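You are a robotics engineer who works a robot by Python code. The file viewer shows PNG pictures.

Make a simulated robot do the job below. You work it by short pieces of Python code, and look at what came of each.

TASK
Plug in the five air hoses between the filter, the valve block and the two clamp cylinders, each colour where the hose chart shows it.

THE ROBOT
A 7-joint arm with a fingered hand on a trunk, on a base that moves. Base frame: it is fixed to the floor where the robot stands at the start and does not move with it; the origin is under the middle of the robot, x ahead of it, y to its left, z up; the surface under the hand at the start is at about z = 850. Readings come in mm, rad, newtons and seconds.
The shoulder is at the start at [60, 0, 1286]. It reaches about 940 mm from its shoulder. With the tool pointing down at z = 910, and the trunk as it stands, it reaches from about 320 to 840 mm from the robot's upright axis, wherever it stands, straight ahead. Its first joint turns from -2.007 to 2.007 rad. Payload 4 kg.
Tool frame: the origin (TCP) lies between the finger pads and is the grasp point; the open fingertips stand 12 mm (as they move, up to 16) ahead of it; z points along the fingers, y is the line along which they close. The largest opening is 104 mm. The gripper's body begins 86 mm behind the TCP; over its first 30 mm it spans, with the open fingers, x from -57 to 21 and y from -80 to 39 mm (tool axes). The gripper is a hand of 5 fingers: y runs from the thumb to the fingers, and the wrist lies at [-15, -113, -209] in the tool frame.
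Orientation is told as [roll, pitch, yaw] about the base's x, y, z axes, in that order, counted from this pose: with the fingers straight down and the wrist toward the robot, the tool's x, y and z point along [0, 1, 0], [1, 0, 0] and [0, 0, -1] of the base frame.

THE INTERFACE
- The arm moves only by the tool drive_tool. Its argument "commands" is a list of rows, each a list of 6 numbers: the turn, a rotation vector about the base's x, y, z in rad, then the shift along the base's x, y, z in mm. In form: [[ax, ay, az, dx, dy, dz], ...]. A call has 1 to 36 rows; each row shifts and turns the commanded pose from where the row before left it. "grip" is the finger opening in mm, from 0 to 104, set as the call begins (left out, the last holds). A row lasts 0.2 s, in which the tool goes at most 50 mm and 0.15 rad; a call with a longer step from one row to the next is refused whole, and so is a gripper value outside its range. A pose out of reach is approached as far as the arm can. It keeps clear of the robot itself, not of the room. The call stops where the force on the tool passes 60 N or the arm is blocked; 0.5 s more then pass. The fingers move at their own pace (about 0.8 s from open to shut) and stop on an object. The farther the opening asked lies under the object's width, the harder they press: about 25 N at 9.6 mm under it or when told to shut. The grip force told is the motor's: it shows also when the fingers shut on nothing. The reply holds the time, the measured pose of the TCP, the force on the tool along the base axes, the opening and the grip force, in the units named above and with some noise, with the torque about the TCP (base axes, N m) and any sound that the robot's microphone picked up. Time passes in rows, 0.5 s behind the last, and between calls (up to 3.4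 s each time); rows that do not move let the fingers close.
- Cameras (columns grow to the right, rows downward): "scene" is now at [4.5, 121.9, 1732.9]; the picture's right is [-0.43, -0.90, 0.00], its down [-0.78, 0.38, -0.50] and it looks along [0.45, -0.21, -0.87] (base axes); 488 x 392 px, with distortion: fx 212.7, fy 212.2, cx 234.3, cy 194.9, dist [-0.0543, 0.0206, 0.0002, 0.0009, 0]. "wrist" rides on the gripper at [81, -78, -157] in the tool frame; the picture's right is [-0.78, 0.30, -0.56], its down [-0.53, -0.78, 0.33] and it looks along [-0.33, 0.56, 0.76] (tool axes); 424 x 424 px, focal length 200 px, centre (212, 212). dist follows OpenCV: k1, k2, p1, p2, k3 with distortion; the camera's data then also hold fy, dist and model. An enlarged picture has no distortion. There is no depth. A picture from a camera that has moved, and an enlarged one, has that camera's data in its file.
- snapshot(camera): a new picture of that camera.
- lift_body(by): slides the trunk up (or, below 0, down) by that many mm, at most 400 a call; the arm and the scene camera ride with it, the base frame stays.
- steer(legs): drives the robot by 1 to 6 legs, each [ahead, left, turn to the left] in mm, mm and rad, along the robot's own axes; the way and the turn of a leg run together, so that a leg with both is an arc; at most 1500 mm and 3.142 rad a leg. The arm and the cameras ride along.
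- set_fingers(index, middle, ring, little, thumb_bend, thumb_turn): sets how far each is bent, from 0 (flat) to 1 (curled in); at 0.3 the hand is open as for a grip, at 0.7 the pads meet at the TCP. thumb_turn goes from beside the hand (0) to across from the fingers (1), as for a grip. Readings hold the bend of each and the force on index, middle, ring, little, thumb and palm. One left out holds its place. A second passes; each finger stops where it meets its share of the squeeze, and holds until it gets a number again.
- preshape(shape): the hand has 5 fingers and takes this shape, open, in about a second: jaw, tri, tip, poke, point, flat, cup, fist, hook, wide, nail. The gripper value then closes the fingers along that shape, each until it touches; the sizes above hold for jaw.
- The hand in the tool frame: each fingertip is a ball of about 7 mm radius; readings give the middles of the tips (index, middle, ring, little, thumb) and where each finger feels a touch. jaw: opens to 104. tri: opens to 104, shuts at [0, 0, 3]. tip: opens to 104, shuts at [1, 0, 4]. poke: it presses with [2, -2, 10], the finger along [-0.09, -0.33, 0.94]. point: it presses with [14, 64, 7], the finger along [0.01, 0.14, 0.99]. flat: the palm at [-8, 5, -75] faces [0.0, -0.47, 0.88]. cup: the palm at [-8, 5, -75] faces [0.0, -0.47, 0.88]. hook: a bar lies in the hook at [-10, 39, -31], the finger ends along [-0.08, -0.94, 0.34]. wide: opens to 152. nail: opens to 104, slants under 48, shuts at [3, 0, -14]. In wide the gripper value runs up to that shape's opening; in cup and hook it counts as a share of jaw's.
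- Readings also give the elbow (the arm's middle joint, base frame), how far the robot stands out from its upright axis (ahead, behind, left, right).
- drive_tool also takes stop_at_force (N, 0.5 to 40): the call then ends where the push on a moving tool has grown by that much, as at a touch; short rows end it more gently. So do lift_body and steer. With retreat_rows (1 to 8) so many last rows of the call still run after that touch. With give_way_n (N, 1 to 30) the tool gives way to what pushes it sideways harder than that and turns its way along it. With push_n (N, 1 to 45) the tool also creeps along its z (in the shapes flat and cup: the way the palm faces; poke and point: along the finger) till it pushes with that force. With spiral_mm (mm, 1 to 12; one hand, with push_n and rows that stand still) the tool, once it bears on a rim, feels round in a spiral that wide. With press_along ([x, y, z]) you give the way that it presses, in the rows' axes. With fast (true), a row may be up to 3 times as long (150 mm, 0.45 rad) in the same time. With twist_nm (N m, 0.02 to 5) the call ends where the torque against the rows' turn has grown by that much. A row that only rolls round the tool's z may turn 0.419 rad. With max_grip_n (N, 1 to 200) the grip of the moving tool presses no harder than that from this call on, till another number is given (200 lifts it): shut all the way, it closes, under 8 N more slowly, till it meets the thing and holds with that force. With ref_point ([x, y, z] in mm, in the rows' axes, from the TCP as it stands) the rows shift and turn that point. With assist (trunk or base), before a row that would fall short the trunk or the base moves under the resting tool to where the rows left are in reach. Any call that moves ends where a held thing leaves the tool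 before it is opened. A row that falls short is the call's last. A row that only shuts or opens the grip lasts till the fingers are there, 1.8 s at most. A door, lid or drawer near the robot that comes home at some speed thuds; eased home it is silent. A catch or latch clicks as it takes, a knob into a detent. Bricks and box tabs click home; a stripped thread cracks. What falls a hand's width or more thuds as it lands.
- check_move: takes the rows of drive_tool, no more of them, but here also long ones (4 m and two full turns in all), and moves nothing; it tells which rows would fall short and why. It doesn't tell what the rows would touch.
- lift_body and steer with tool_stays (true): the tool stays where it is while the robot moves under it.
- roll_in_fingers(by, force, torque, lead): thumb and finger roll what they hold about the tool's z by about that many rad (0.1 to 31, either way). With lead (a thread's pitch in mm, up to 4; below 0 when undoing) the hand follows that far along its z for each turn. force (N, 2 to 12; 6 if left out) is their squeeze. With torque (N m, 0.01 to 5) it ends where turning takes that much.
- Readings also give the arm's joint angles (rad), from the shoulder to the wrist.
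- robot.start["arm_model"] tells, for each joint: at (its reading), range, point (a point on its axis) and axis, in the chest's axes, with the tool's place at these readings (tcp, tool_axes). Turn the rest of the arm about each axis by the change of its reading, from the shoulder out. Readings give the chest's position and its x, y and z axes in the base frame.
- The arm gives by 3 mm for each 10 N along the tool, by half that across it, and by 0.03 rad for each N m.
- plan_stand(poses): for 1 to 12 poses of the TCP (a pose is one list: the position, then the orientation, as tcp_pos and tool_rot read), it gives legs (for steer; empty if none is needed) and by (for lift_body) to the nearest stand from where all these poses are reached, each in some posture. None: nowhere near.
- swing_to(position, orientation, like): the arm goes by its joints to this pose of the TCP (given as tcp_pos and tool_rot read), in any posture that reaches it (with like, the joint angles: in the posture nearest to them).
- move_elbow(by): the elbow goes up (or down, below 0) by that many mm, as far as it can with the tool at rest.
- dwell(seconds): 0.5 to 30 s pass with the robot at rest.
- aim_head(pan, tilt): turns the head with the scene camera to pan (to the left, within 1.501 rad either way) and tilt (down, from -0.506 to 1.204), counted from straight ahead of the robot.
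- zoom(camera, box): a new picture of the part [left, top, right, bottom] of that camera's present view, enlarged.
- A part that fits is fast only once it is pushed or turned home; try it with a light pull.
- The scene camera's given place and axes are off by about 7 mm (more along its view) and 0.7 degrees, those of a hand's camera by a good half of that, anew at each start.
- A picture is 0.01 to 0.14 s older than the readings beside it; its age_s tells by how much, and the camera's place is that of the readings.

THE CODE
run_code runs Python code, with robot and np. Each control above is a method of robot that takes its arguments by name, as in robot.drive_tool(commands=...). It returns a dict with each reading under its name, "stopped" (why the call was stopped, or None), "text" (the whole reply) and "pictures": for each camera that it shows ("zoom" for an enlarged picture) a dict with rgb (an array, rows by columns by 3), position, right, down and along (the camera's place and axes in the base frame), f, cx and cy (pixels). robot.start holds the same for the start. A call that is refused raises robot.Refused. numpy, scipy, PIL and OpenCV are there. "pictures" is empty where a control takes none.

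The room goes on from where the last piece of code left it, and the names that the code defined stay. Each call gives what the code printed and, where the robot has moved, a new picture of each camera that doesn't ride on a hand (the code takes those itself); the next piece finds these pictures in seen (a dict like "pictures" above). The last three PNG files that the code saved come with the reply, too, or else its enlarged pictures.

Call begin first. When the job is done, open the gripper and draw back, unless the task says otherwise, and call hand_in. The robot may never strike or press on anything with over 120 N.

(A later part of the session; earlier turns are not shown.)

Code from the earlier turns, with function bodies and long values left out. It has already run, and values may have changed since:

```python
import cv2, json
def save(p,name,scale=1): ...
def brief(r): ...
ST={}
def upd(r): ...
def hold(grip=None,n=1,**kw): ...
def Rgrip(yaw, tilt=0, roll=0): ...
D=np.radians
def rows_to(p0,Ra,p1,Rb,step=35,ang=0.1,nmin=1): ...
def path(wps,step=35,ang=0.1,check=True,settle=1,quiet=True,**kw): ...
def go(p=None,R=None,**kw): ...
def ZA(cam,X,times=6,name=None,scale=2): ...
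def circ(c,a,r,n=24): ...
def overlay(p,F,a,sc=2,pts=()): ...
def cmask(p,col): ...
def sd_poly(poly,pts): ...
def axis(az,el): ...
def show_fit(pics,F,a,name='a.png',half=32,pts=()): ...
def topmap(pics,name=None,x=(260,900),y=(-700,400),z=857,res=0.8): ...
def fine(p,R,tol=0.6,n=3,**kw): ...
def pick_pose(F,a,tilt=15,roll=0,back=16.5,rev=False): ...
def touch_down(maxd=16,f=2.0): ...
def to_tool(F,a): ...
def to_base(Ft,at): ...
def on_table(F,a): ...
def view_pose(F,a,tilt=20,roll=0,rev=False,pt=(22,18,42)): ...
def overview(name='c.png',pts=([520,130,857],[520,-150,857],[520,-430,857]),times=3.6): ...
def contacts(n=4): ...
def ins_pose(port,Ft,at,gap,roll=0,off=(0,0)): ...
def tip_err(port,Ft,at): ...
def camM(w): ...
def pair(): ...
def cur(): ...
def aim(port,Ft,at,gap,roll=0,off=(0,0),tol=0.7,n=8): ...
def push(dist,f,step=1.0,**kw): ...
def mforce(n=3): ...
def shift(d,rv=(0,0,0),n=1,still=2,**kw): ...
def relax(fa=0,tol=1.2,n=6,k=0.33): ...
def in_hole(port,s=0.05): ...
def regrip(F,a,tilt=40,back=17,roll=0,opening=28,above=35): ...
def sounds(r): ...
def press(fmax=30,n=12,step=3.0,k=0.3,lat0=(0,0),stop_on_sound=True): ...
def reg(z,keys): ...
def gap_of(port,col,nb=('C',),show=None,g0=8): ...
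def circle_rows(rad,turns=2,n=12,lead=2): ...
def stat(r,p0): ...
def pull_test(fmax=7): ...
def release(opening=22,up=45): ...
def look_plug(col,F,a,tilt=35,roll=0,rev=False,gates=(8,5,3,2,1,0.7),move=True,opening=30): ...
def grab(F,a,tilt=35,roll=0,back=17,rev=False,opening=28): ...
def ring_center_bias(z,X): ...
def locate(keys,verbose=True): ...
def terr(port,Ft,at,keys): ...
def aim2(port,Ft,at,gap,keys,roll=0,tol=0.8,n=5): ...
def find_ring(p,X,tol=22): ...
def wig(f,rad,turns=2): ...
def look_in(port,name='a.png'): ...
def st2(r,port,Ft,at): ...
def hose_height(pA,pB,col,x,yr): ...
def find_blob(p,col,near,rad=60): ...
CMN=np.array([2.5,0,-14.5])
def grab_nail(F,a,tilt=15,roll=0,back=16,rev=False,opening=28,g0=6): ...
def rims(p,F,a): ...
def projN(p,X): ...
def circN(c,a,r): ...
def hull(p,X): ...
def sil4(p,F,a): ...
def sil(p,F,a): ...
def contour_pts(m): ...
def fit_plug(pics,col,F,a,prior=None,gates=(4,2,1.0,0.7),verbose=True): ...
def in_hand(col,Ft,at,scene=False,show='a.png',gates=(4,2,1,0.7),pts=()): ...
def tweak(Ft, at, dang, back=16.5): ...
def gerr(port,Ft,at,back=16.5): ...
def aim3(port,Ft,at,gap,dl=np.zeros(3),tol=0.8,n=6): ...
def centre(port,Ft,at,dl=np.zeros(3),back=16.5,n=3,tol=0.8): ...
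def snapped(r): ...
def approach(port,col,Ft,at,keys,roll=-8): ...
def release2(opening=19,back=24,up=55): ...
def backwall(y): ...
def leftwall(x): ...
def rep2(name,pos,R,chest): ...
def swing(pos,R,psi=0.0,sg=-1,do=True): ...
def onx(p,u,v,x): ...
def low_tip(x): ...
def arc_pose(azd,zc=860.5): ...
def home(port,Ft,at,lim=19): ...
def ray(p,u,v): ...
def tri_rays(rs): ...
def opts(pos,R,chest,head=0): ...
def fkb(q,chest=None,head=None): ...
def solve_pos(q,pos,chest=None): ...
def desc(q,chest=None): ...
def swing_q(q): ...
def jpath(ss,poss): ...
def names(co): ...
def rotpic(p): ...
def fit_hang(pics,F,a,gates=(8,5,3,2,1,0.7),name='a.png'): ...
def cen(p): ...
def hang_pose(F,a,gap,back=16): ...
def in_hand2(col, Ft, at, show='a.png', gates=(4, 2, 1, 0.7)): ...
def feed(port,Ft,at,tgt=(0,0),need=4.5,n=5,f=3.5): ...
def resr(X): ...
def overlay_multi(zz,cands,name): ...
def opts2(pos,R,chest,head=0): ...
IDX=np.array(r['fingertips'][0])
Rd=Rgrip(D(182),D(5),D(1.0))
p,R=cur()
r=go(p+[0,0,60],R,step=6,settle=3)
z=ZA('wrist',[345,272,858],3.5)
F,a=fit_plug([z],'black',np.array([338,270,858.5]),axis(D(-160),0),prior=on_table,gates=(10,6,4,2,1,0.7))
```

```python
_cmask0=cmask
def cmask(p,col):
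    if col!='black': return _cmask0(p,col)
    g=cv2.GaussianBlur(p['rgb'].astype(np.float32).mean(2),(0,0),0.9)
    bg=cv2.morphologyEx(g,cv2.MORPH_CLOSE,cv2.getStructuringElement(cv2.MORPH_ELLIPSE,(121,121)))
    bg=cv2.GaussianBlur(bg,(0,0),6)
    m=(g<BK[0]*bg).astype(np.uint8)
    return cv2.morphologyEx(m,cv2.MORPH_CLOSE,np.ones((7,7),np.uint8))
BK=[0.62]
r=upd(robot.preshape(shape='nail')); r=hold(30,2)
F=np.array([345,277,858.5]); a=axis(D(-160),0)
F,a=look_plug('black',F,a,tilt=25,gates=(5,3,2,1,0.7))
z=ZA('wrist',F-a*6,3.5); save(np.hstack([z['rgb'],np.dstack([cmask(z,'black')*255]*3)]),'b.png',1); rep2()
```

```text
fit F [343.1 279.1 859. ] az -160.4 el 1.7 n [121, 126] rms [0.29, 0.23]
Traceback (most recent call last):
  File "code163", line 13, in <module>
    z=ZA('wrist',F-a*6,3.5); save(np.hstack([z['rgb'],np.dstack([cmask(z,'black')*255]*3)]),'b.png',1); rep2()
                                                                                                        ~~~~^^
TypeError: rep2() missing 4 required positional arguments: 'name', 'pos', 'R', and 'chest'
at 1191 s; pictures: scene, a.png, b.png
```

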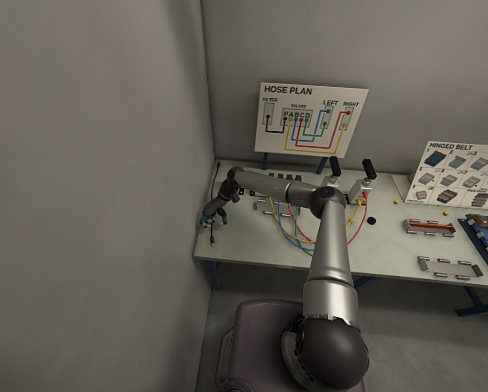

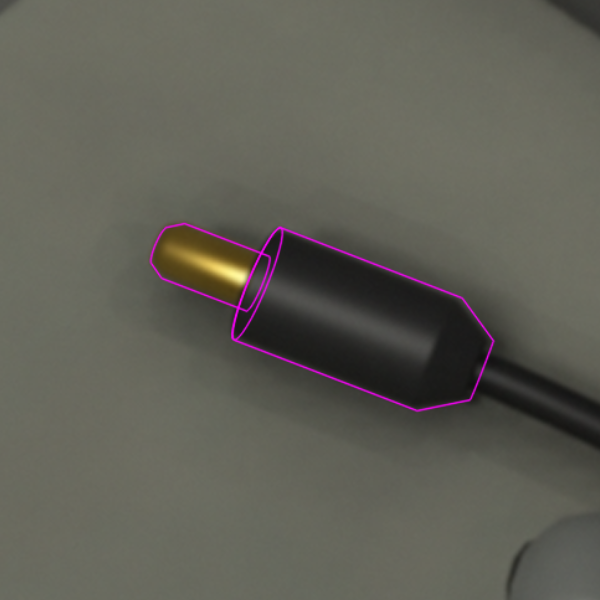

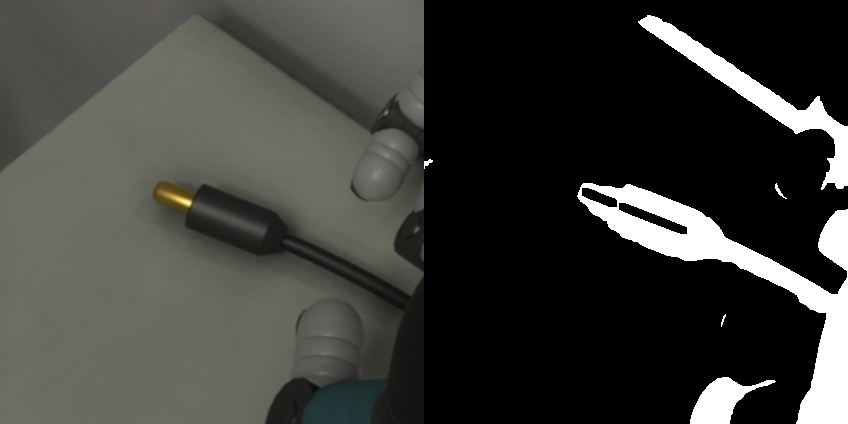

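```python
print(ST['joint angles'],ST['elbow'])
Ft,at=grab_nail(F,a,tilt=25,opening=26)
r=hold(0,5,max_grip_n=200); brief(r)
Ft,at=in_hand('black',Ft,at)
```

```text
[0.112, 1.644, 1.232, 1.141, 2.447, -1.213, 2.108] [352.3, -78.9, 1201.9]
touch z [357.5, 283.3, 844.5] mid z 858.4403583265234 [None, None, None, None, [-2.9, -23.1, -6.9]] True
closed [357.7, 285.6, 843.5] 11.0 5.8 [[2.2, 9.0, -12.0], None, None, None, [2.5, -10.7, -14.3]] [2.9, 11.6, -14.4] [3.2, -13.4, -14.8]
lifted 10.7 6.2 [[4.0, 6.7, -14.2], None, None, None, [3.2, -7.7, -15.1]] None
t:1200.9 | stopped:None | tcp_pos:[358.5, 283.7, 853.8] | tool_rot:[0.438, -0.005, 1.914] | force:[-0.7, 0.2, 0.1] | ft_torque:[0.0, 0.02, -0.01] | width:9.0 | grip_force:25.5 | finger forces:[22.8, 0.1, 0.1, 0.1, 22.8, 0.0] | joint angles:[0.119, 1.71, 1.187, 1.222, 2.416, -1.093, 2.119] | elbow:[349.5, -79.2, 1176.7] | robot x, y, heading:[-54.7, -38.0, -0.004] | chest position:[-50.1, -34.9, 1227.9]
  >> mean force: [-0.05, 0.08, -0.4]
  >> touch: [[3.1, 7.3, -14.0], -, -, -, [3.5, -8.4, -15.0]]
  >> joints allow a turn about the tool's z of: [0.873, -1.222]
fit F [342.6 279.1 869.9] az -160.2 el -0.7 n [261, 327] rms [0.18, 0.26]
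tool F [19.54 -0.68 -7.87] tip [32.14 -0.72 -1.76] pitch 25.9 yaw -0.2 grip back 17.6 axis-mid [ 0.65  0.23 -1.34] contacts [[2.9, 7.0, -13.9], [3.2, -8.8, -14.5]]
at 1202 s; pictures: scene, a.png
```

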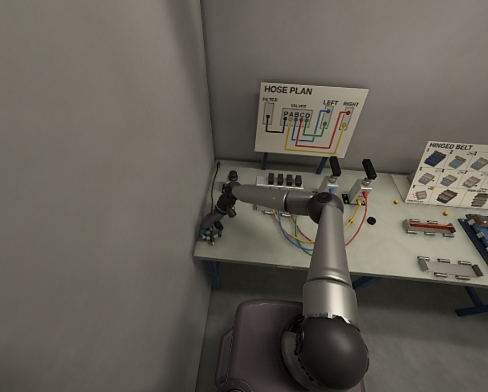

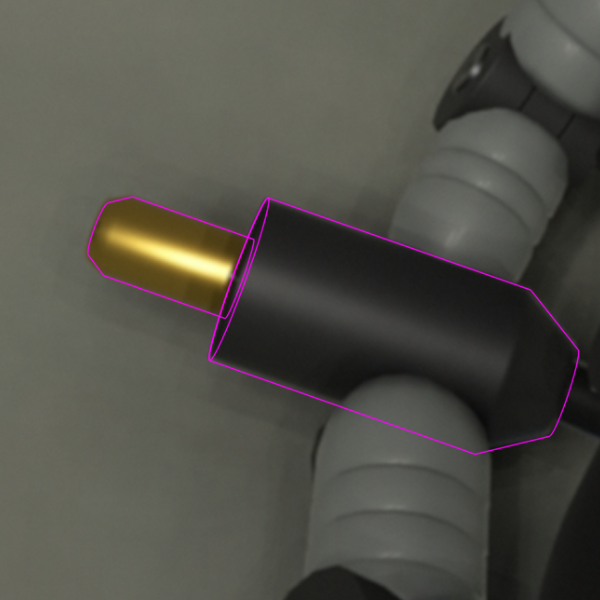

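```python
def wp(az,el,ro,pos):
    R=Rgrip(D(az),D(25+el),D(ro)); return np.array(pos,float)-R@CMN,R
def chk(w,step=30):
    p0_,Ra_=cur(); rows=[]
    for p1_,Rb_ in w: rows+=rows_to(p0_,Ra_,p1_,Rb_,step,0.14); p0_,Ra_=p1_,Rb_
    print(len(rows),robot.check_move(commands=rows[:36])['text'][:300].split('fingertips')[0])
w=[wp(-158,0,0,[335,265,900]),wp(-145,0,5,[305,200,925]),wp(-125,0,12,[300,110,940]),wp(-105,0,18,[310,20,950])]
chk(w)
r=path(w[:2],step=12,ang=0.07,settle=1); brief(r)
r=path(w[2:],step=12,ang=0.07,settle=2); brief(r)
M=topmap([ZA('scene',[500,160,857],2.6)],'c.png',x=(200,900),y=(-200,400))
```

```text
13 every row is in reach

t:1204.5 | stopped:None | tcp_pos:[302.1, 196.9, 913.1] | tool_rot:[0.438, 0.087, 2.183] | force:[0.4, 0.6, -0.8] | ft_torque:[0.0, 0.05, -0.03] | width:8.9 | grip_force:25.1 | finger forces:[22.8, 0.0, 0.0, 0.0, 22.7, 0.0] | joint angles:[0.267, 1.52, 1.162, 1.559, 2.375, -1.204, 2.098] | elbow:[345.8, -132.8, 1245.7] | robot x, y, heading:[-54.7, -38.0, -0.004] | chest position:[-50.4, -35.3, 1227.9]
  >> touch: [[2.6, 7.0, -14.7], -, -, -, [2.6, -9.0, -14.7]]
  >> joints allow a turn about the tool's z of: [1.222, -5.411]
t:1208.4 | stopped:None | tcp_pos:[314.9, 17.0, 936.6] | tool_rot:[0.431, 0.309, 2.878] | force:[0.1, 0.7, 0.3] | ft_torque:[0.02, 0.01, 0.02] | width:8.9 | grip_force:24.5 | finger forces:[22.9, 0.0, 0.0, 0.1, 22.6, 0.1] | joint angles:[0.471, 1.302, 1.101, 1.874, 2.073, -1.431, 1.644] | elbow:[306.3, -192.3, 1318.2] | robot x, y, heading:[-54.7, -38.0, -0.004] | chest position:[-50.2, -36.1, 1227.2]
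  >> mean force: [0.27, -0.18, -0.18]
  >> touch: [[2.2, 7.1, -13.6], -, -, -, [3.0, -8.0, -15.5]]
  >> joints allow a turn about the tool's z of: [1.222, -6.283]
Traceback (most recent call last):
  File "code165", line 11, in <module>
    M=topmap([ZA('scene',[500,160,857],2.6)],'c.png',x=(200,900),y=(-200,400))
  File "code19", line 57, in topmap
    r_=int((x[1]-gx)/res); out[r_,::4]=(255,255,255); cv2.putText(out,str(gx),(2,r_-3),0,0.45,(255,255,0),1)
                           ~~~^^^^^^^^
IndexError: index 875 is out of bounds for axis 0 with size 875
at 1208 s; pictures: scene, 2930_zoom.png
```

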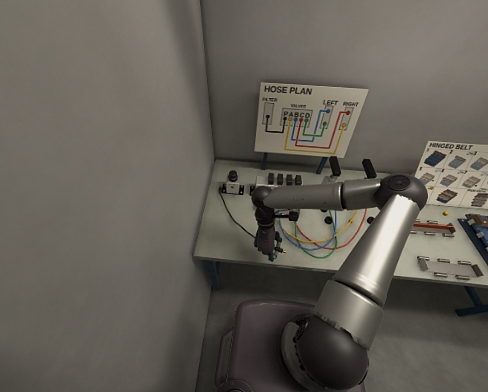

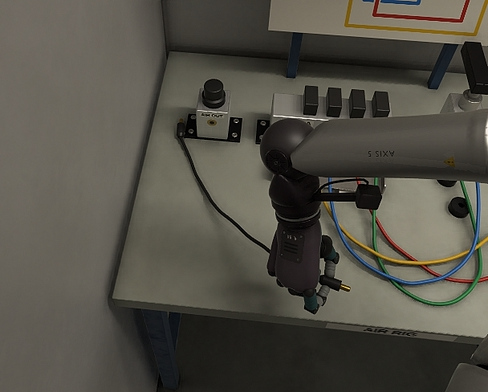

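```python
w=[wp(-100,0,20,[305,-50,955]),wp(-95,0,20,[310,-130,960])]
chk(w)
r=path(w,step=12,ang=0.07,settle=2); brief(r)
def tm(name='c.png'): return topmap([ZA('scene',[480,150,857],2.8)],name,x=(210,850),y=(-250,400))
M=tm()
```

```text
6 every row is in reach

t:1212.3 | stopped:None | tcp_pos:[315.9, -136.6, 947.4] | tool_rot:[0.44, 0.351, 3.053] | force:[-0.9, 0.4, -1.1] | ft_torque:[0.01, -0.04, -0.02] | width:8.9 | grip_force:24.6 | finger forces:[23.0, 0.1, 0.0, 0.0, 22.8, 0.1] | joint angles:[0.846, 1.166, 1.047, 2.044, 1.881, -1.407, 1.274] | elbow:[221.2, -282.0, 1365.1] | robot x, y, heading:[-54.7, -38.0, -0.004] | chest position:[-50.2, -37.4, 1227.3]
  >> mean force: [-0.05, -0.17, -0.17]
  >> touch: [[2.8, 7.1, -13.8], -, -, -, [3.2, -8.5, -15.5]]
  >> joints allow a turn about the tool's z of: [2.094, -2.793]
at 1212 s; pictures: scene, c.png
```

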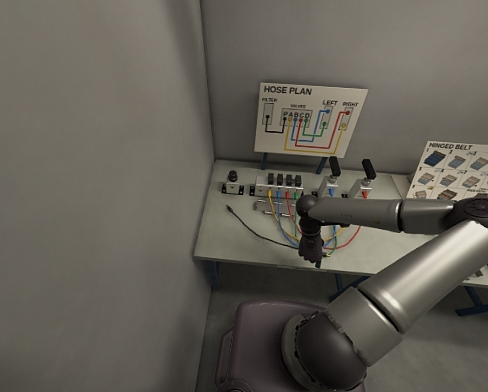

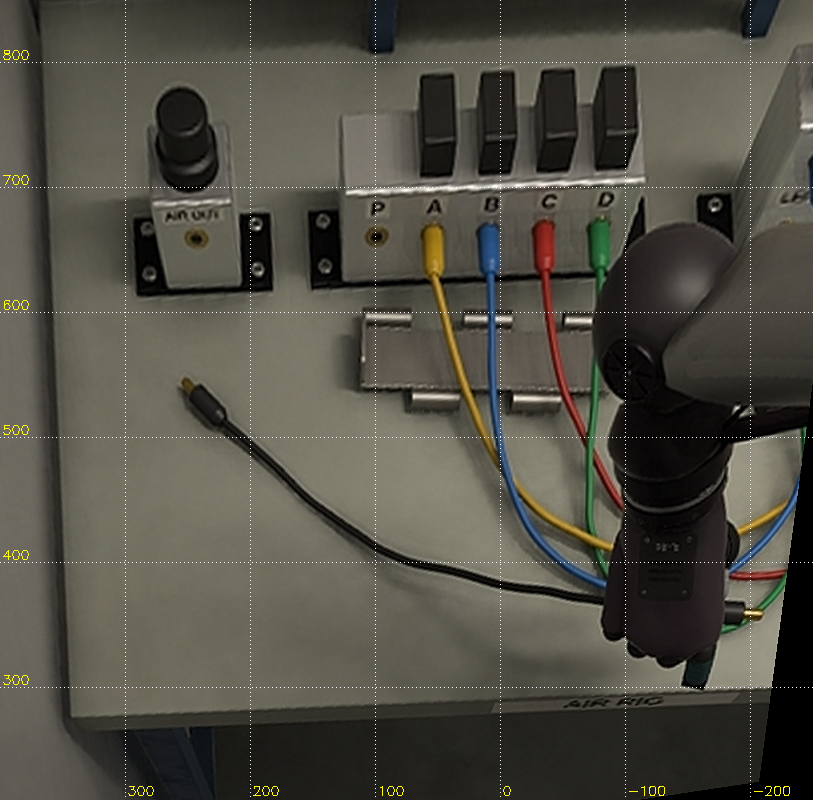

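```python
w=[wp(-60,0,15,[360,-90,975]),wp(-30,0,8,[430,-10,975])]
chk(w)
r=path(w,step=12,ang=0.07,settle=2); brief(r)
M=tm()
```

```text
9 every row is in reach

t:1217.1 | stopped:None | tcp_pos:[434.3, -8.1, 958.7] | tool_rot:[0.433, 0.139, -2.098] | force:[1.1, 0.6, 0.2] | ft_torque:[0.0, -0.05, 0.0] | width:8.7 | grip_force:25.3 | finger forces:[22.5, 0.0, 0.0, 0.0, 22.3, 0.0] | joint angles:[0.391, 1.204, 1.042, 1.866, 1.618, -1.595, 0.483] | elbow:[308.9, -160.9, 1351.6] | robot x, y, heading:[-54.7, -38.0, -0.004] | chest position:[-50.9, -36.5, 1227.2]
  >> mean force: [0.06, -0.1, -0.38]
  >> touch: [[3.2, 7.4, -13.3], -, -, -, [2.9, -9.1, -16.2]]
  >> joints allow a turn about the tool's z of: [2.618, -6.283]
at 1217 s; pictures: scene, c.png
```

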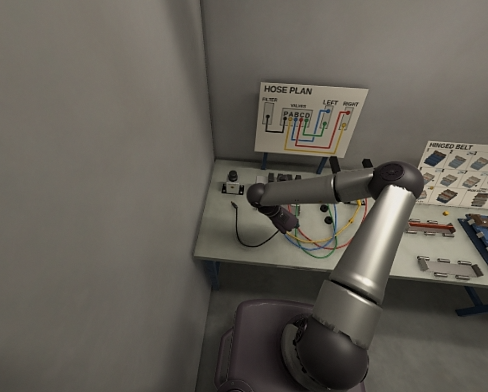

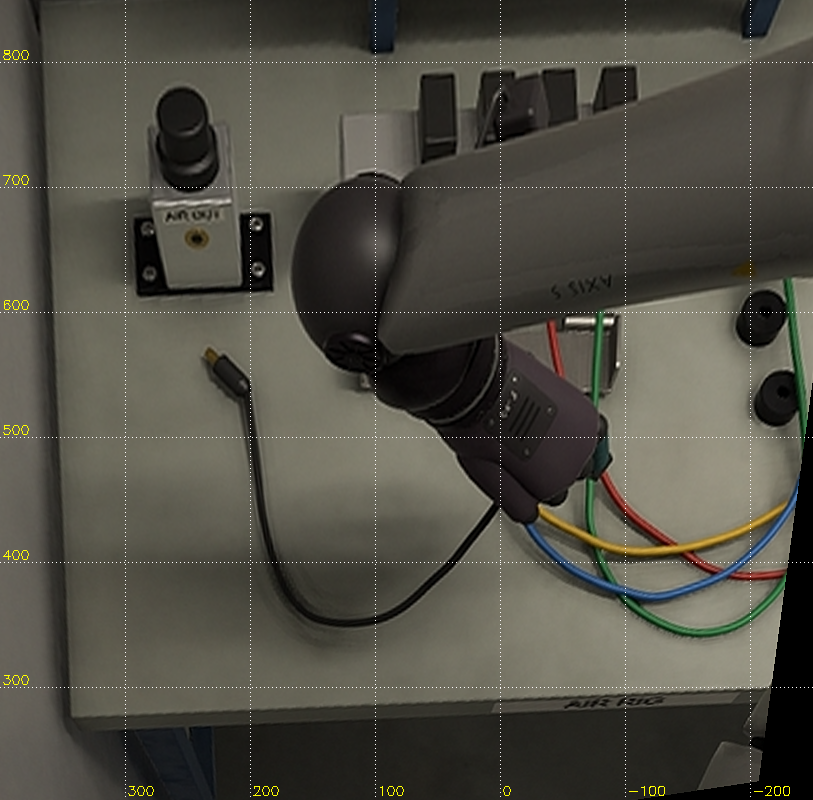

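```python
pI,RI=ins_pose('P',Ft,at,60,-8)
w=[wp(-10,0,0,[490,60,955]),(pI+[0,0,12],RI)]
chk(w)
r=path(w,step=12,ang=0.07,settle=2); brief(r)
Ft,at=in_hand('black',Ft,at)
M=tm()
```

```text
7 every row is in reach

t:1220.4 | stopped:None | tcp_pos:[535.4, 94.4, 898.8] | tool_rot:[0.451, -0.143, -1.536] | force:[0.5, 1.0, -0.3] | ft_torque:[0.02, 0.05, 0.02] | width:8.6 | grip_force:25.3 | finger forces:[22.6, 0.0, 0.0, 0.0, 22.4, 0.0] | joint angles:[-0.021, 1.396, 0.833, 1.47, 1.314, -1.599, 0.024] | elbow:[353.2, -30.6, 1286.3] | robot x, y, heading:[-54.7, -38.0, -0.004] | chest position:[-48.8, -35.8, 1227.6]
  >> mean force: [0.43, -0.04, -0.12]
  >> touch: [[2.8, 7.1, -13.7], -, -, -, [3.0, -8.5, -15.0]]
  >> joints allow a turn about the tool's z of: [3.491, -2.967]
fit F [549.6  97.2 914. ] az 2.0 el 1.5 n [255, 217] rms [0.21, 0.21]
tool F [19.79 -0.6  -8.  ] tip [32.54 -0.53 -2.23] pitch 24.4 yaw 0.3 grip back 17.8 axis-mid [ 0.4   0.22 -0.88] contacts [[3.0, 7.0, -14.1], [3.3, -8.8, -14.8]]
at 1221 s; pictures: scene, a.png, c.png
```

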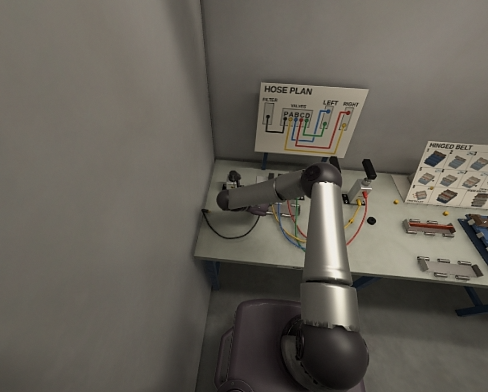

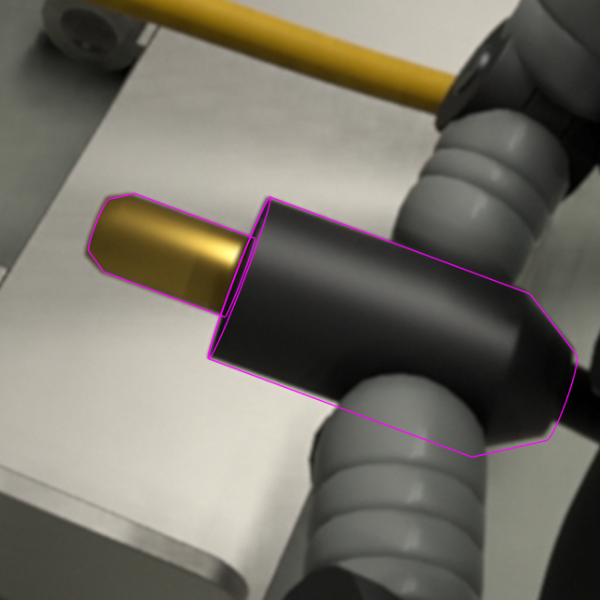

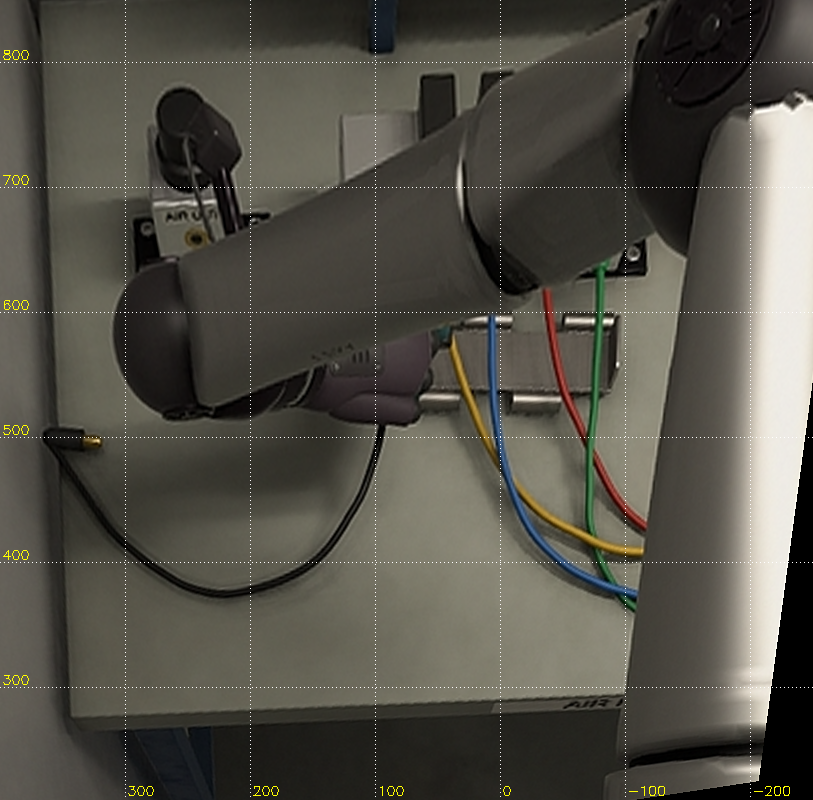

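```python
w=[wp(2,0,0,[470,100,990]),wp(2,0,0,[420,130,1090]),wp(2,0,0,[410,140,1170])]
chk(w)
r=path(w,step=14,ang=0.07,settle=2); brief(r)
z=ZA('scene',[420,200,950],2.4,'a.png',2)
```

```text
11 every row is in reach

t:1226.4 | stopped:None | tcp_pos:[413.4, 141.2, 1155.8] | tool_rot:[0.437, -0.004, -1.538] | force:[-0.1, -0.9, -0.3] | ft_torque:[0.01, -0.02, 0.01] | width:8.6 | grip_force:25.1 | finger forces:[22.4, 0.0, 0.1, 0.1, 22.4, 0.0] | joint angles:[0.098, 0.742, 1.206, 1.82, 1.88, -1.737, -0.016] | elbow:[244.6, -61.9, 1485.4] | robot x, y, heading:[-54.7, -38.0, -0.004] | chest position:[-51.0, -34.7, 1225.6]
  >> mean force: [-0.1, -0.17, -0.41]
  >> touch: [[3.4, 7.3, -14.2], -, -, -, [3.4, -8.3, -15.2]]
  >> joints allow a turn about the tool's z of: [3.84, -6.109]
at 1227 s; pictures: scene, a.png
```

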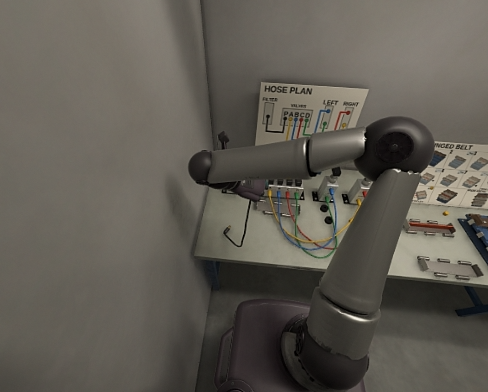

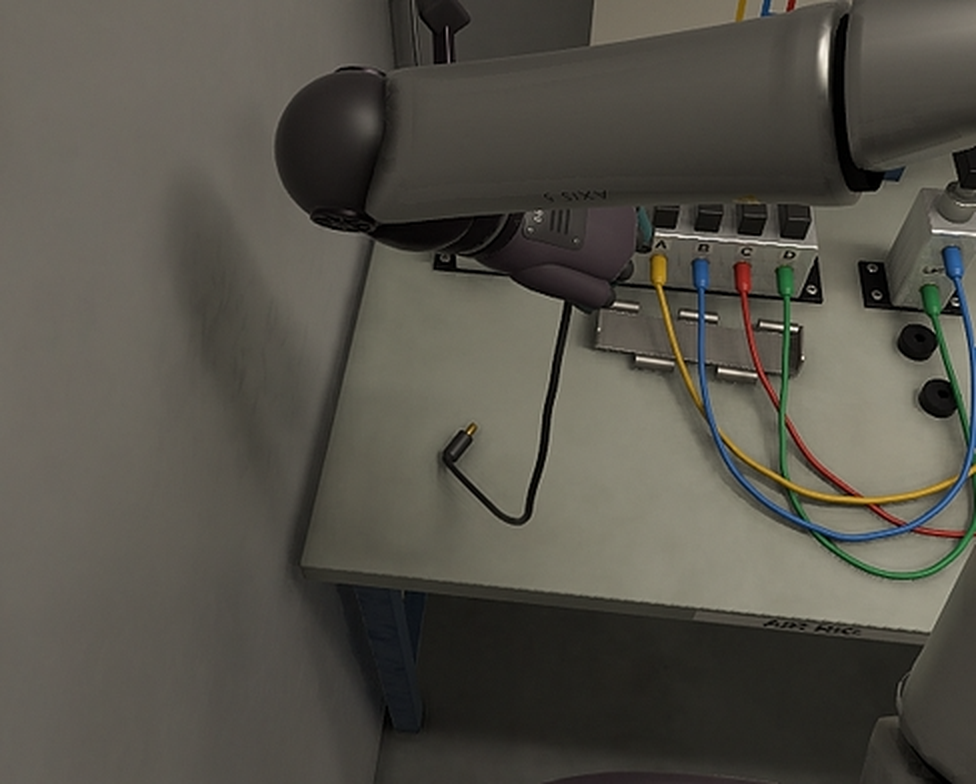

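```python
r=upd(robot.lift_body(by=160,stop_at_force=8)); brief(r)
z=ZA('scene',[380,150,900],2.6,'b.png',2)
p,R=cur(); r=go(p+[-30,-15,25],R,step=6,settle=3)
r=upd(robot.steer(legs=[[-190,0,0]],stop_at_force=8)); brief(r)
r=upd(robot.dwell(seconds=2))
z=ZA('scene',[250,130,950],2.4,'a.png',2)
```

```text
t:1237.9 | stopped:None | tcp_pos:[413.4, 141.4, 1314.9] | tool_rot:[0.437, -0.004, -1.538] | force:[0.4, 0.4, -0.4] | ft_torque:[-0.03, -0.02, 0.0] | width:8.6 | grip_force:24.1 | finger forces:[24.1, 0.1, 0.0, 0.0, 24.0, 0.0] | joint angles:[0.096, 0.738, 1.201, 1.822, 1.881, -1.731, -0.016] | elbow:[240.9, -62.5, 1646.9] | robot x, y, heading:[-54.7, -38.0, -0.004] | chest position:[-50.2, -34.4, 1387.0]
  >> touch: [[3.1, 7.5, -13.8], -, -, -, [2.8, -8.7, -14.6]]
t:1245.0 | stopped:None | tcp_pos:[195.6, 128.0, 1340.4] | tool_rot:[0.437, -0.006, -1.54] | force:[-1.1, 0.0, -0.2] | ft_torque:[-0.02, -0.03, -0.04] | width:8.6 | grip_force:24.9 | finger forces:[23.9, 0.1, 0.1, 0.0, 23.9, 0.0] | joint angles:[0.176, 0.634, 1.292, 1.897, 1.969, -1.737, -0.021] | elbow:[21.0, -71.9, 1671.1] | robot x, y, heading:[-239.0, -38.2, -0.007] | chest position:[-240.7, -35.0, 1387.4]
  >> touch: [[3.1, 6.5, -14.3], -, -, -, [3.1, -7.9, -14.7]]
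at 1247 s; pictures: scene, b.png, a.png
```

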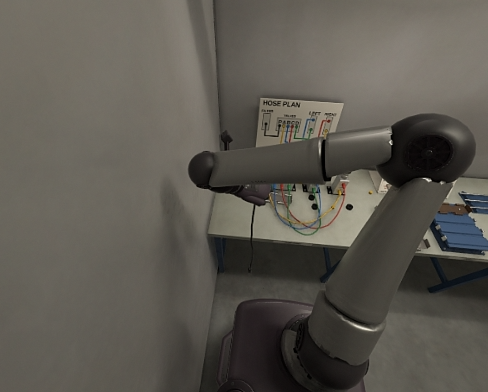

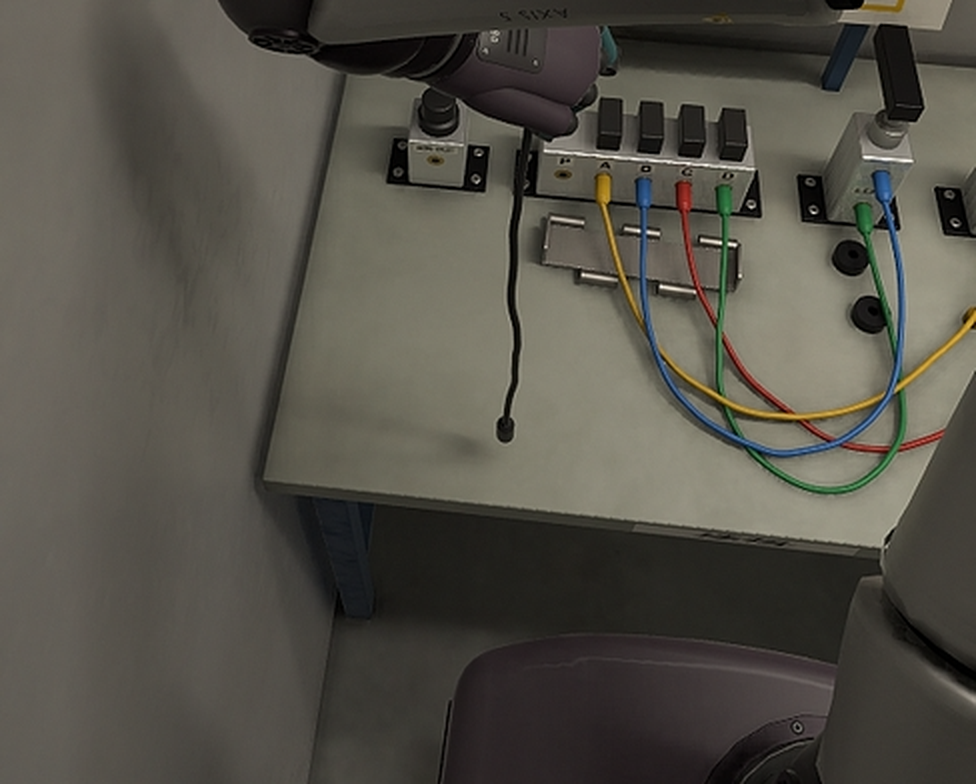

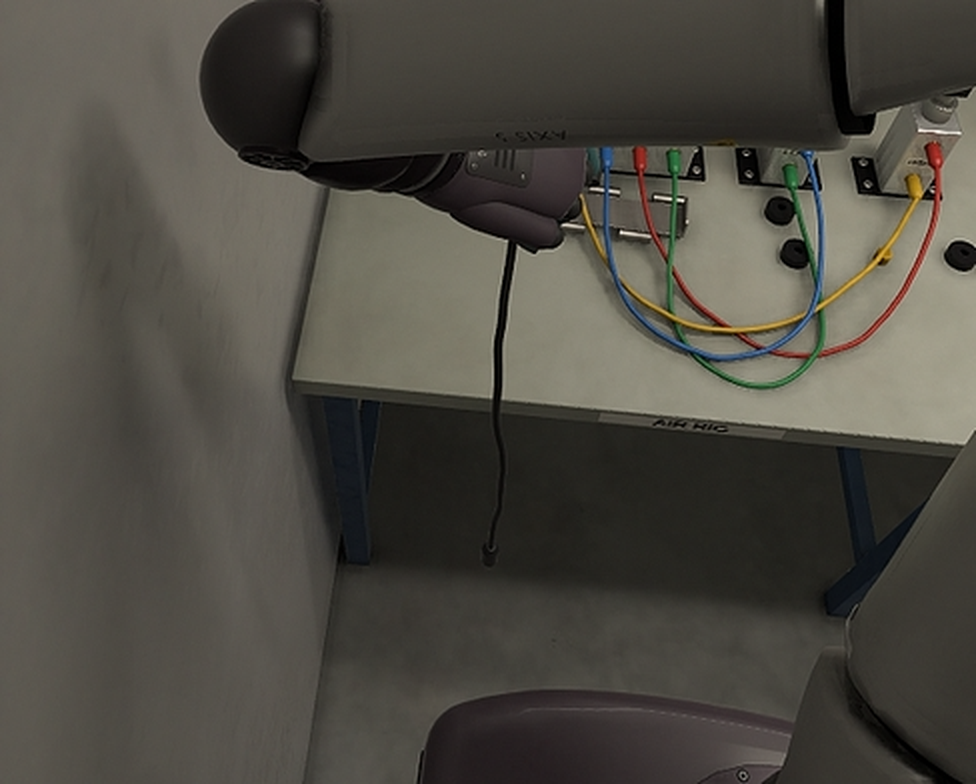

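```python
r=upd(robot.lift_body(by=-160,stop_at_force=8))
w=[wp(2,0,0,[235,125,1090]),wp(2,0,0,[310,120,1000])]
r=path(w,step=12,ang=0.07,settle=2); brief(r)
r=upd(robot.steer(legs=[[150,0,0]],stop_at_force=8)); brief(r)
z=ZA('scene',[350,130,850],2.4,'a.png',2)
```

```text
t:1262.2 | stopped:None | tcp_pos:[314.7, 120.8, 984.9] | tool_rot:[0.437, -0.006, -1.54] | force:[-0.9, -0.1, -0.4] | ft_torque:[0.02, -0.01, -0.01] | width:8.3 | grip_force:24.8 | finger forces:[23.4, 0.0, 0.1, 0.0, 23.4, 0.2] | joint angles:[-0.002, 1.112, 0.876, 1.655, 1.564, -1.511, 0.044] | elbow:[133.3, -41.3, 1381.6] | robot x, y, heading:[-238.8, -38.2, -0.007] | chest position:[-238.7, -34.1, 1227.9]
  >> mean force: [0.65, 0.15, -0.5]
  >> touch: [[4.7, 6.8, -13.6], -, -, -, [2.5, -8.7, -15.2]]
  >> joints allow a turn about the tool's z of: [4.014, -5.934]
t:1265.8 | stopped:None | tcp_pos:[463.7, 122.3, 985.1] | tool_rot:[0.435, -0.005, -1.534] | force:[0.5, -1.1, -1.1] | ft_torque:[-0.01, 0.01, 0.02] | width:8.3 | grip_force:25.1 | finger forces:[23.5, 0.0, 0.1, 0.0, 23.3, 0.1] | joint angles:[-0.002, 1.11, 0.876, 1.655, 1.562, -1.51, 0.044] | elbow:[278.6, -36.2, 1382.2] | robot x, y, heading:[-91.7, -32.6, -0.007] | chest position:[-90.4, -34.2, 1227.4]
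  >> touch: [[4.1, 7.2, -13.3], -, -, -, [3.2, -9.3, -15.2]]
at 1266 s; pictures: scene, a.png
```

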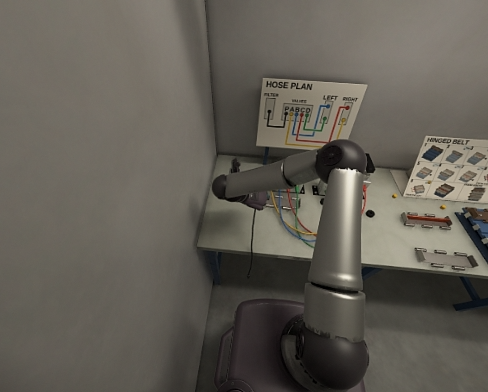

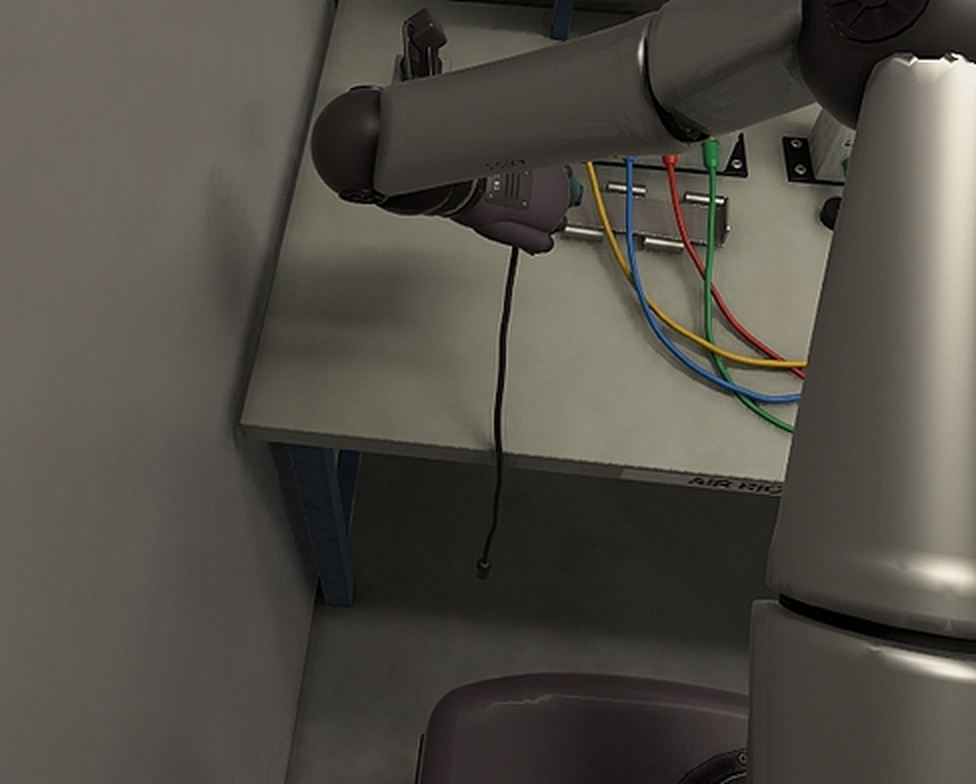

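```python
pI,RI=ins_pose('P',Ft,at,60,-8)
r=go(pI+[0,0,18],RI,step=10,settle=3); brief(r)
def pitch_scan(col,Ft,at,pits,name='a.png'):
    F,a=to_base(Ft,at); zz=ZA('wrist',F-a*4,6); c=[]; out=[]; mid=contacts(3).mean(0); p,R=cur()
    for pit in pits:
        def pr(F,a):
            f=R.T@(F-p); b=R.T@a; cc=f+b*((mid-f)@b); e=cc-mid
            return [e[1]/0.25,e[0]/1.0,e[2]/1.0,(np.arctan2(b[2],b[0])-D(pit))/0.001]
        b0=np.array([np.cos(D(pit)),0,np.sin(D(pit))]); Fi=p+R@(mid+b0*((Ft-mid)@at))
        F1,a1=fit_plug([zz],col,Fi,R@b0,prior=pr,gates=(4,2,1,0.7)); f1,b1=R.T@(F1-p),R.T@a1; print(pit,f1,f1+14*b1,round(np.degrees(np.arcsin(b1[1])),1)); c.append((F1,a1)); out.append((f1,b1))
    overlay_multi(zz,c,name); save((255*(zz['rgb']/255.)**0.6).astype(np.uint8),'b.png',2); return out
cand=pitch_scan('black',Ft,at,(24,14,4))
```

```text
t:1270.6 | stopped:None | tcp_pos:[535.9, 91.9, 903.7] | tool_rot:[0.426, -0.139, -1.531] | force:[-0.2, 0.1, -0.8] | ft_torque:[-0.01, 0.03, 0.02] | width:8.3 | grip_force:25.1 | finger forces:[23.4, 0.1, 0.0, 0.1, 23.5, 0.1] | joint angles:[-0.087, 1.344, 0.703, 1.325, 1.442, -1.471, -0.103] | elbow:[305.4, -5.1, 1305.1] | robot x, y, heading:[-92.0, -32.6, -0.007] | chest position:[-90.3, -35.3, 1226.7]
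  >> mean force: [-0.21, 0.2, -0.39]
  >> touch: [[4.7, 6.8, -14.5], -, -, -, [3.1, -8.8, -14.1]]
  >> joints allow a turn about the tool's z of: [4.014, -5.585]
fit F [551.8  94.4 918.5] az 2.0 el 0.5 n [311, 412] rms [0.19, 0.23]
24 [20.18 -0.46 -7.88] [32.97 -0.32 -2.19] 0.6
fit F [551.3  96.3 921.4] az 8.4 el 9.7 n [263, 418] rms [0.28, 0.25]
14 [ 21.08  -2.03 -10.91] [34.62 -3.13 -7.53] -4.5
fit F [550.1  98.1 924.8] az 13.9 el 18.9 n [213, 421] rms [0.46, 0.35]
4 [ 21.59  -3.35 -14.61] [ 35.42  -5.33 -13.64] -8.2
at 1272 s; pictures: scene, a.png, b.png
```

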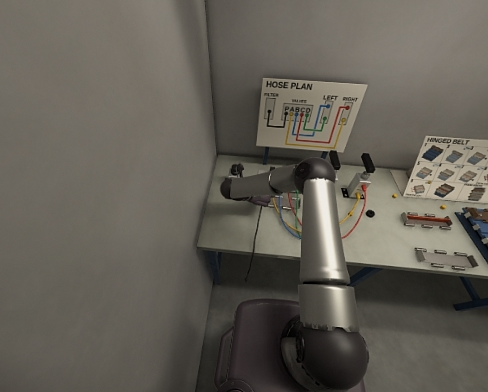

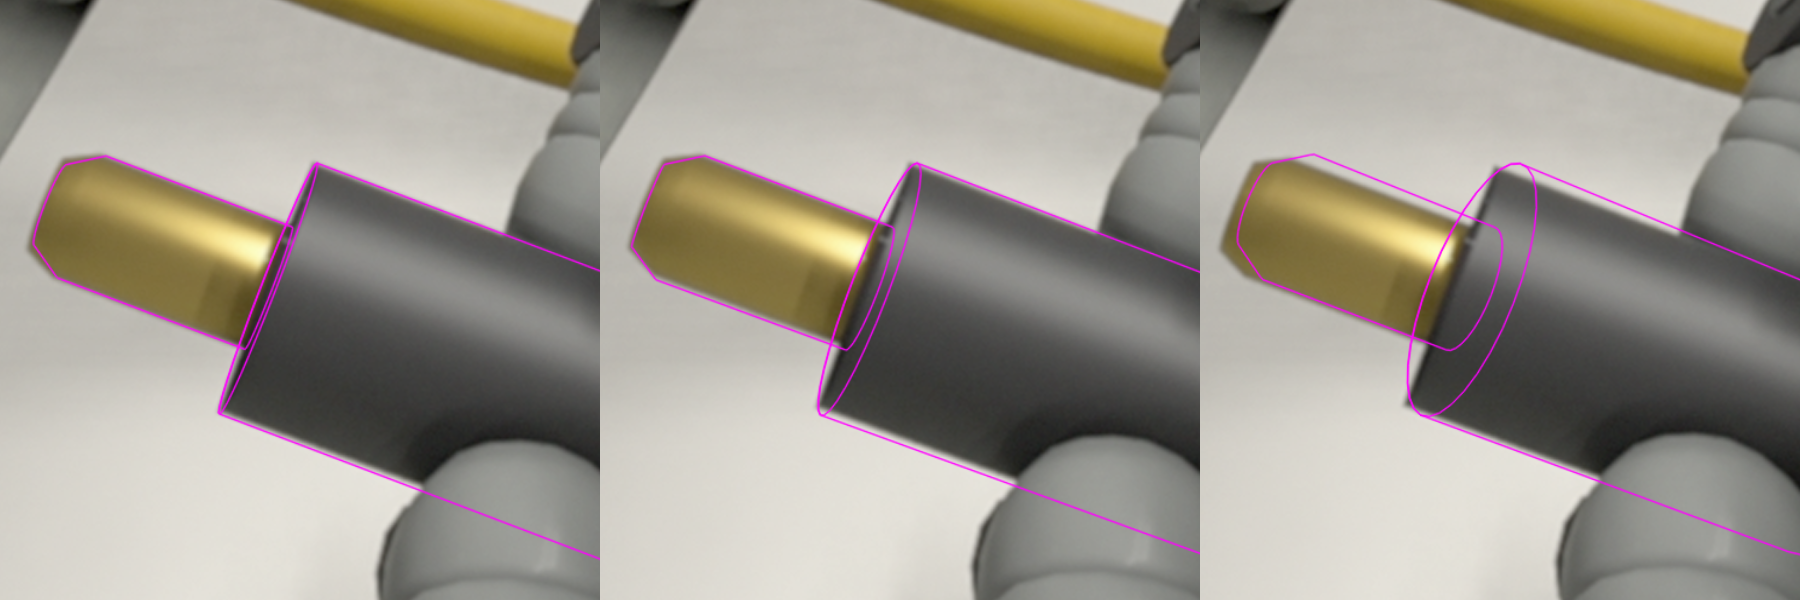

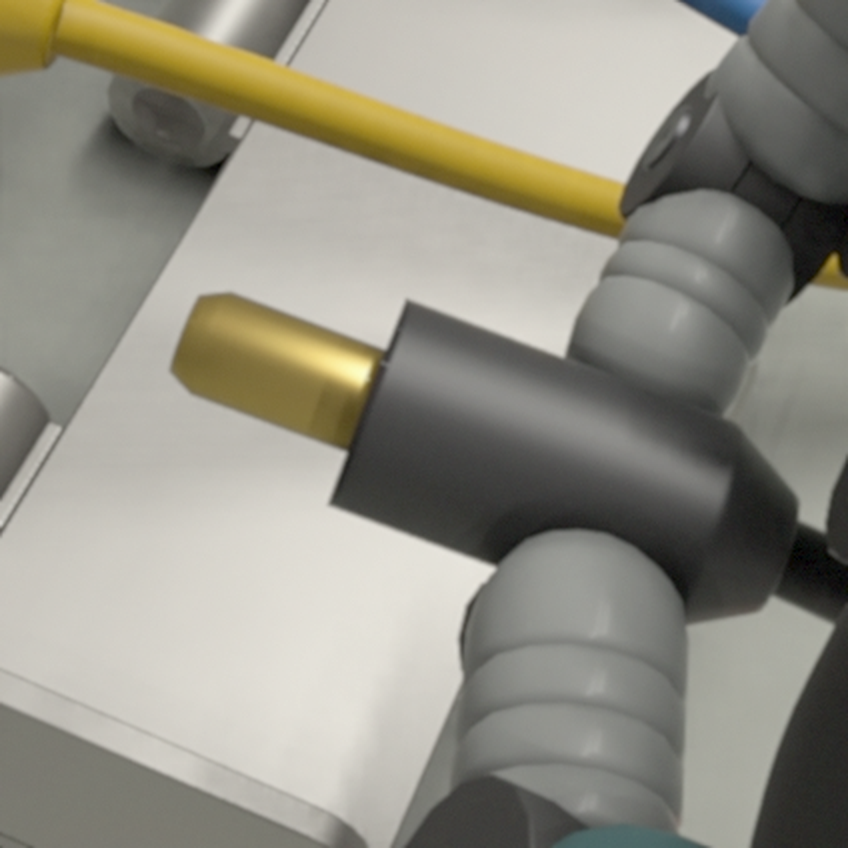

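```python
Ft,at=pitch_scan('black',Ft,at,(22.3,),name='b.png')[0]
def approach2(port,Ft,at,keys,roll):
    dls=[]
    for gap in (45,30,20):
        p,R=ins_pose(port,Ft,at,gap,roll); r=go(p+[0,0,(gap-20)*0.3],R,step=5,settle=3,stop_at_force=4)
        if r['stopped']: return None
        dls.append(locate(keys))
    dls=[d for d in dls if np.any(d)]; dl=np.mean(dls,0) if dls else np.zeros(3)
    p,R=ins_pose(port,Ft,at,9,roll); r=go(p-dl,R,step=3,settle=2,stop_at_force=3)
    aim3(port,Ft,at,4,dl)
    r=push(12,4.0,step=1.0); st2(r,port,Ft,at); print('dl',dl,'G',gerr(port,Ft,at)); look_in(port)
    return dl
dl=approach2('P',Ft,at,['P','F'],-8)
```

```text
fit F [551.8  94.8 919.1] az 3.0 el 2.1 n [311, 408] rms [0.17, 0.22]
22.3 [20.48 -0.76 -8.41] [33.43 -0.82 -3.09] -0.3
located ['P'] [ 0.79  0.55 -0.01] [-0.   0.   0.1] res 0.02
located ['P'] [1.01 0.04 0.33] [ 0. -0. -0.] res 0.02
located ['P'] [ 0.39 -0.1   0.17] [ 0. -0. -0.] res 0.01
aim3 5 [-0.23 -1.01  1.01]
push 12 stop [-2.3, -0.5, 0.3] [-0.03, -0.04, -0.01] w 8.4 25.5 [[4.5, 7.0, -13.6], None, None, None, [2.8, -9.2, -15.1]] []
F -2.3 -0.4 0.3 T [-0.03, -0.04, -0.01] tip [-1.22  0.34 -1.65] g 25.5 [4.5, 7.0, -13.6] [2.8, -9.2, -15.1] ["stopped in row 7: the force on the tool changed by as much as was asked; the commanded pose now lies on the row's line, as far along as the tool got"]
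dl [0.73 0.17 0.16] G [-31.72   0.3   -1.73]
at 1286 s; pictures: scene, b.png, a.png
```

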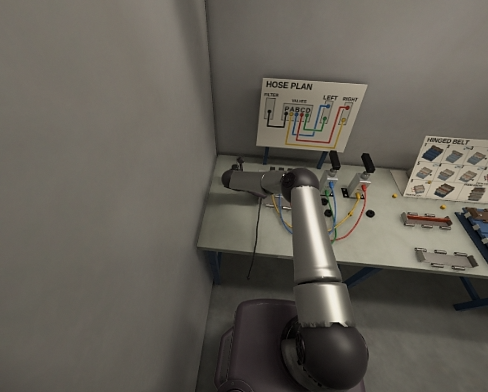

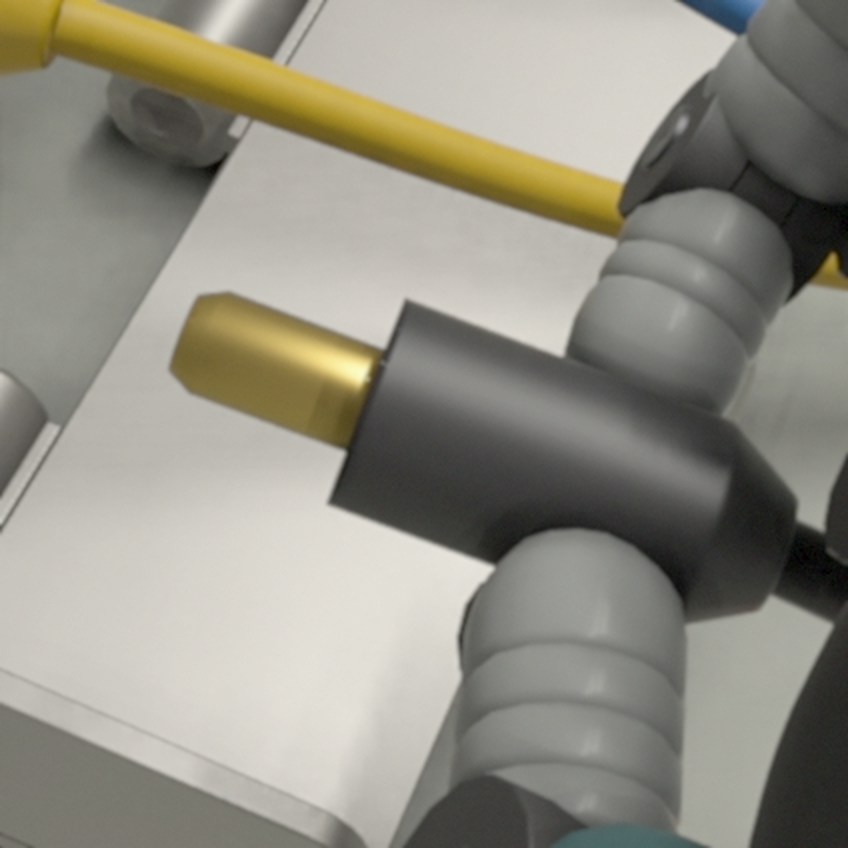

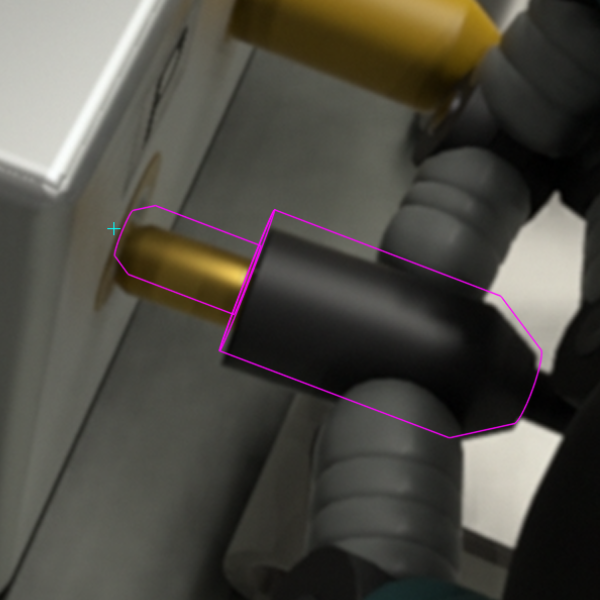

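```python
r=feed('P',Ft,at,(-0.8,0.5),need=1.5,n=3); look_in('P')
```

```text
0 [-2.7  1.4 -0.1] [ 2.3 -0.9 -1.2] [-1.5, 0.1, 0.2] True
at 1290 s; pictures: scene, a.png
```

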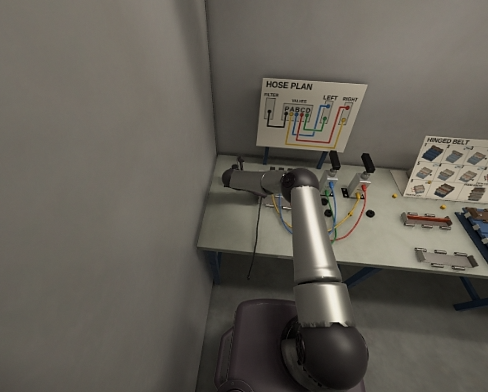

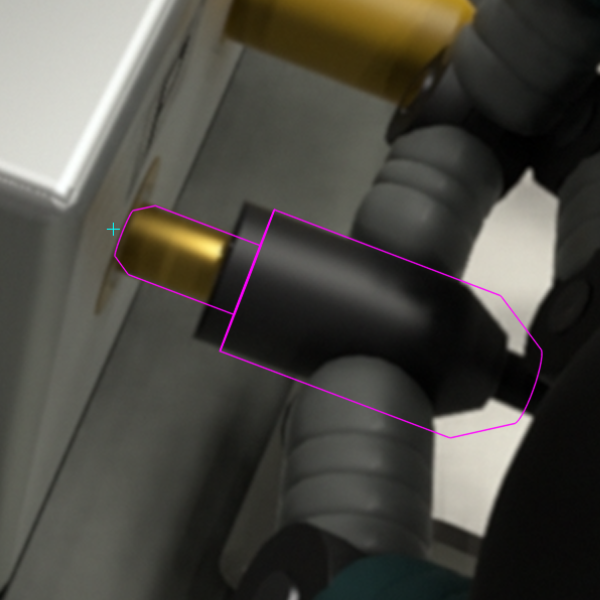

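```python
ok=home('P',Ft,at,lim=18); print(ok)
```

```text
F -9.5 -1.4 1.1 T [0.03, -0.14, -0.06] tip [ 7.91  0.21 -1.03] g 24.6 [4.2, 6.9, -14.3] [2.3, -8.5, -14.4] []
F -15.7 -2.8 2.0 T [0.07, -0.26, -0.04] tip [13.95 -0.21 -0.04] g 24.6 [2.7, 8.0, -14.1] [2.1, -9.0, -16.4] ['heard: snap']
True
at 1300 s; pictures: scene, a.png
```

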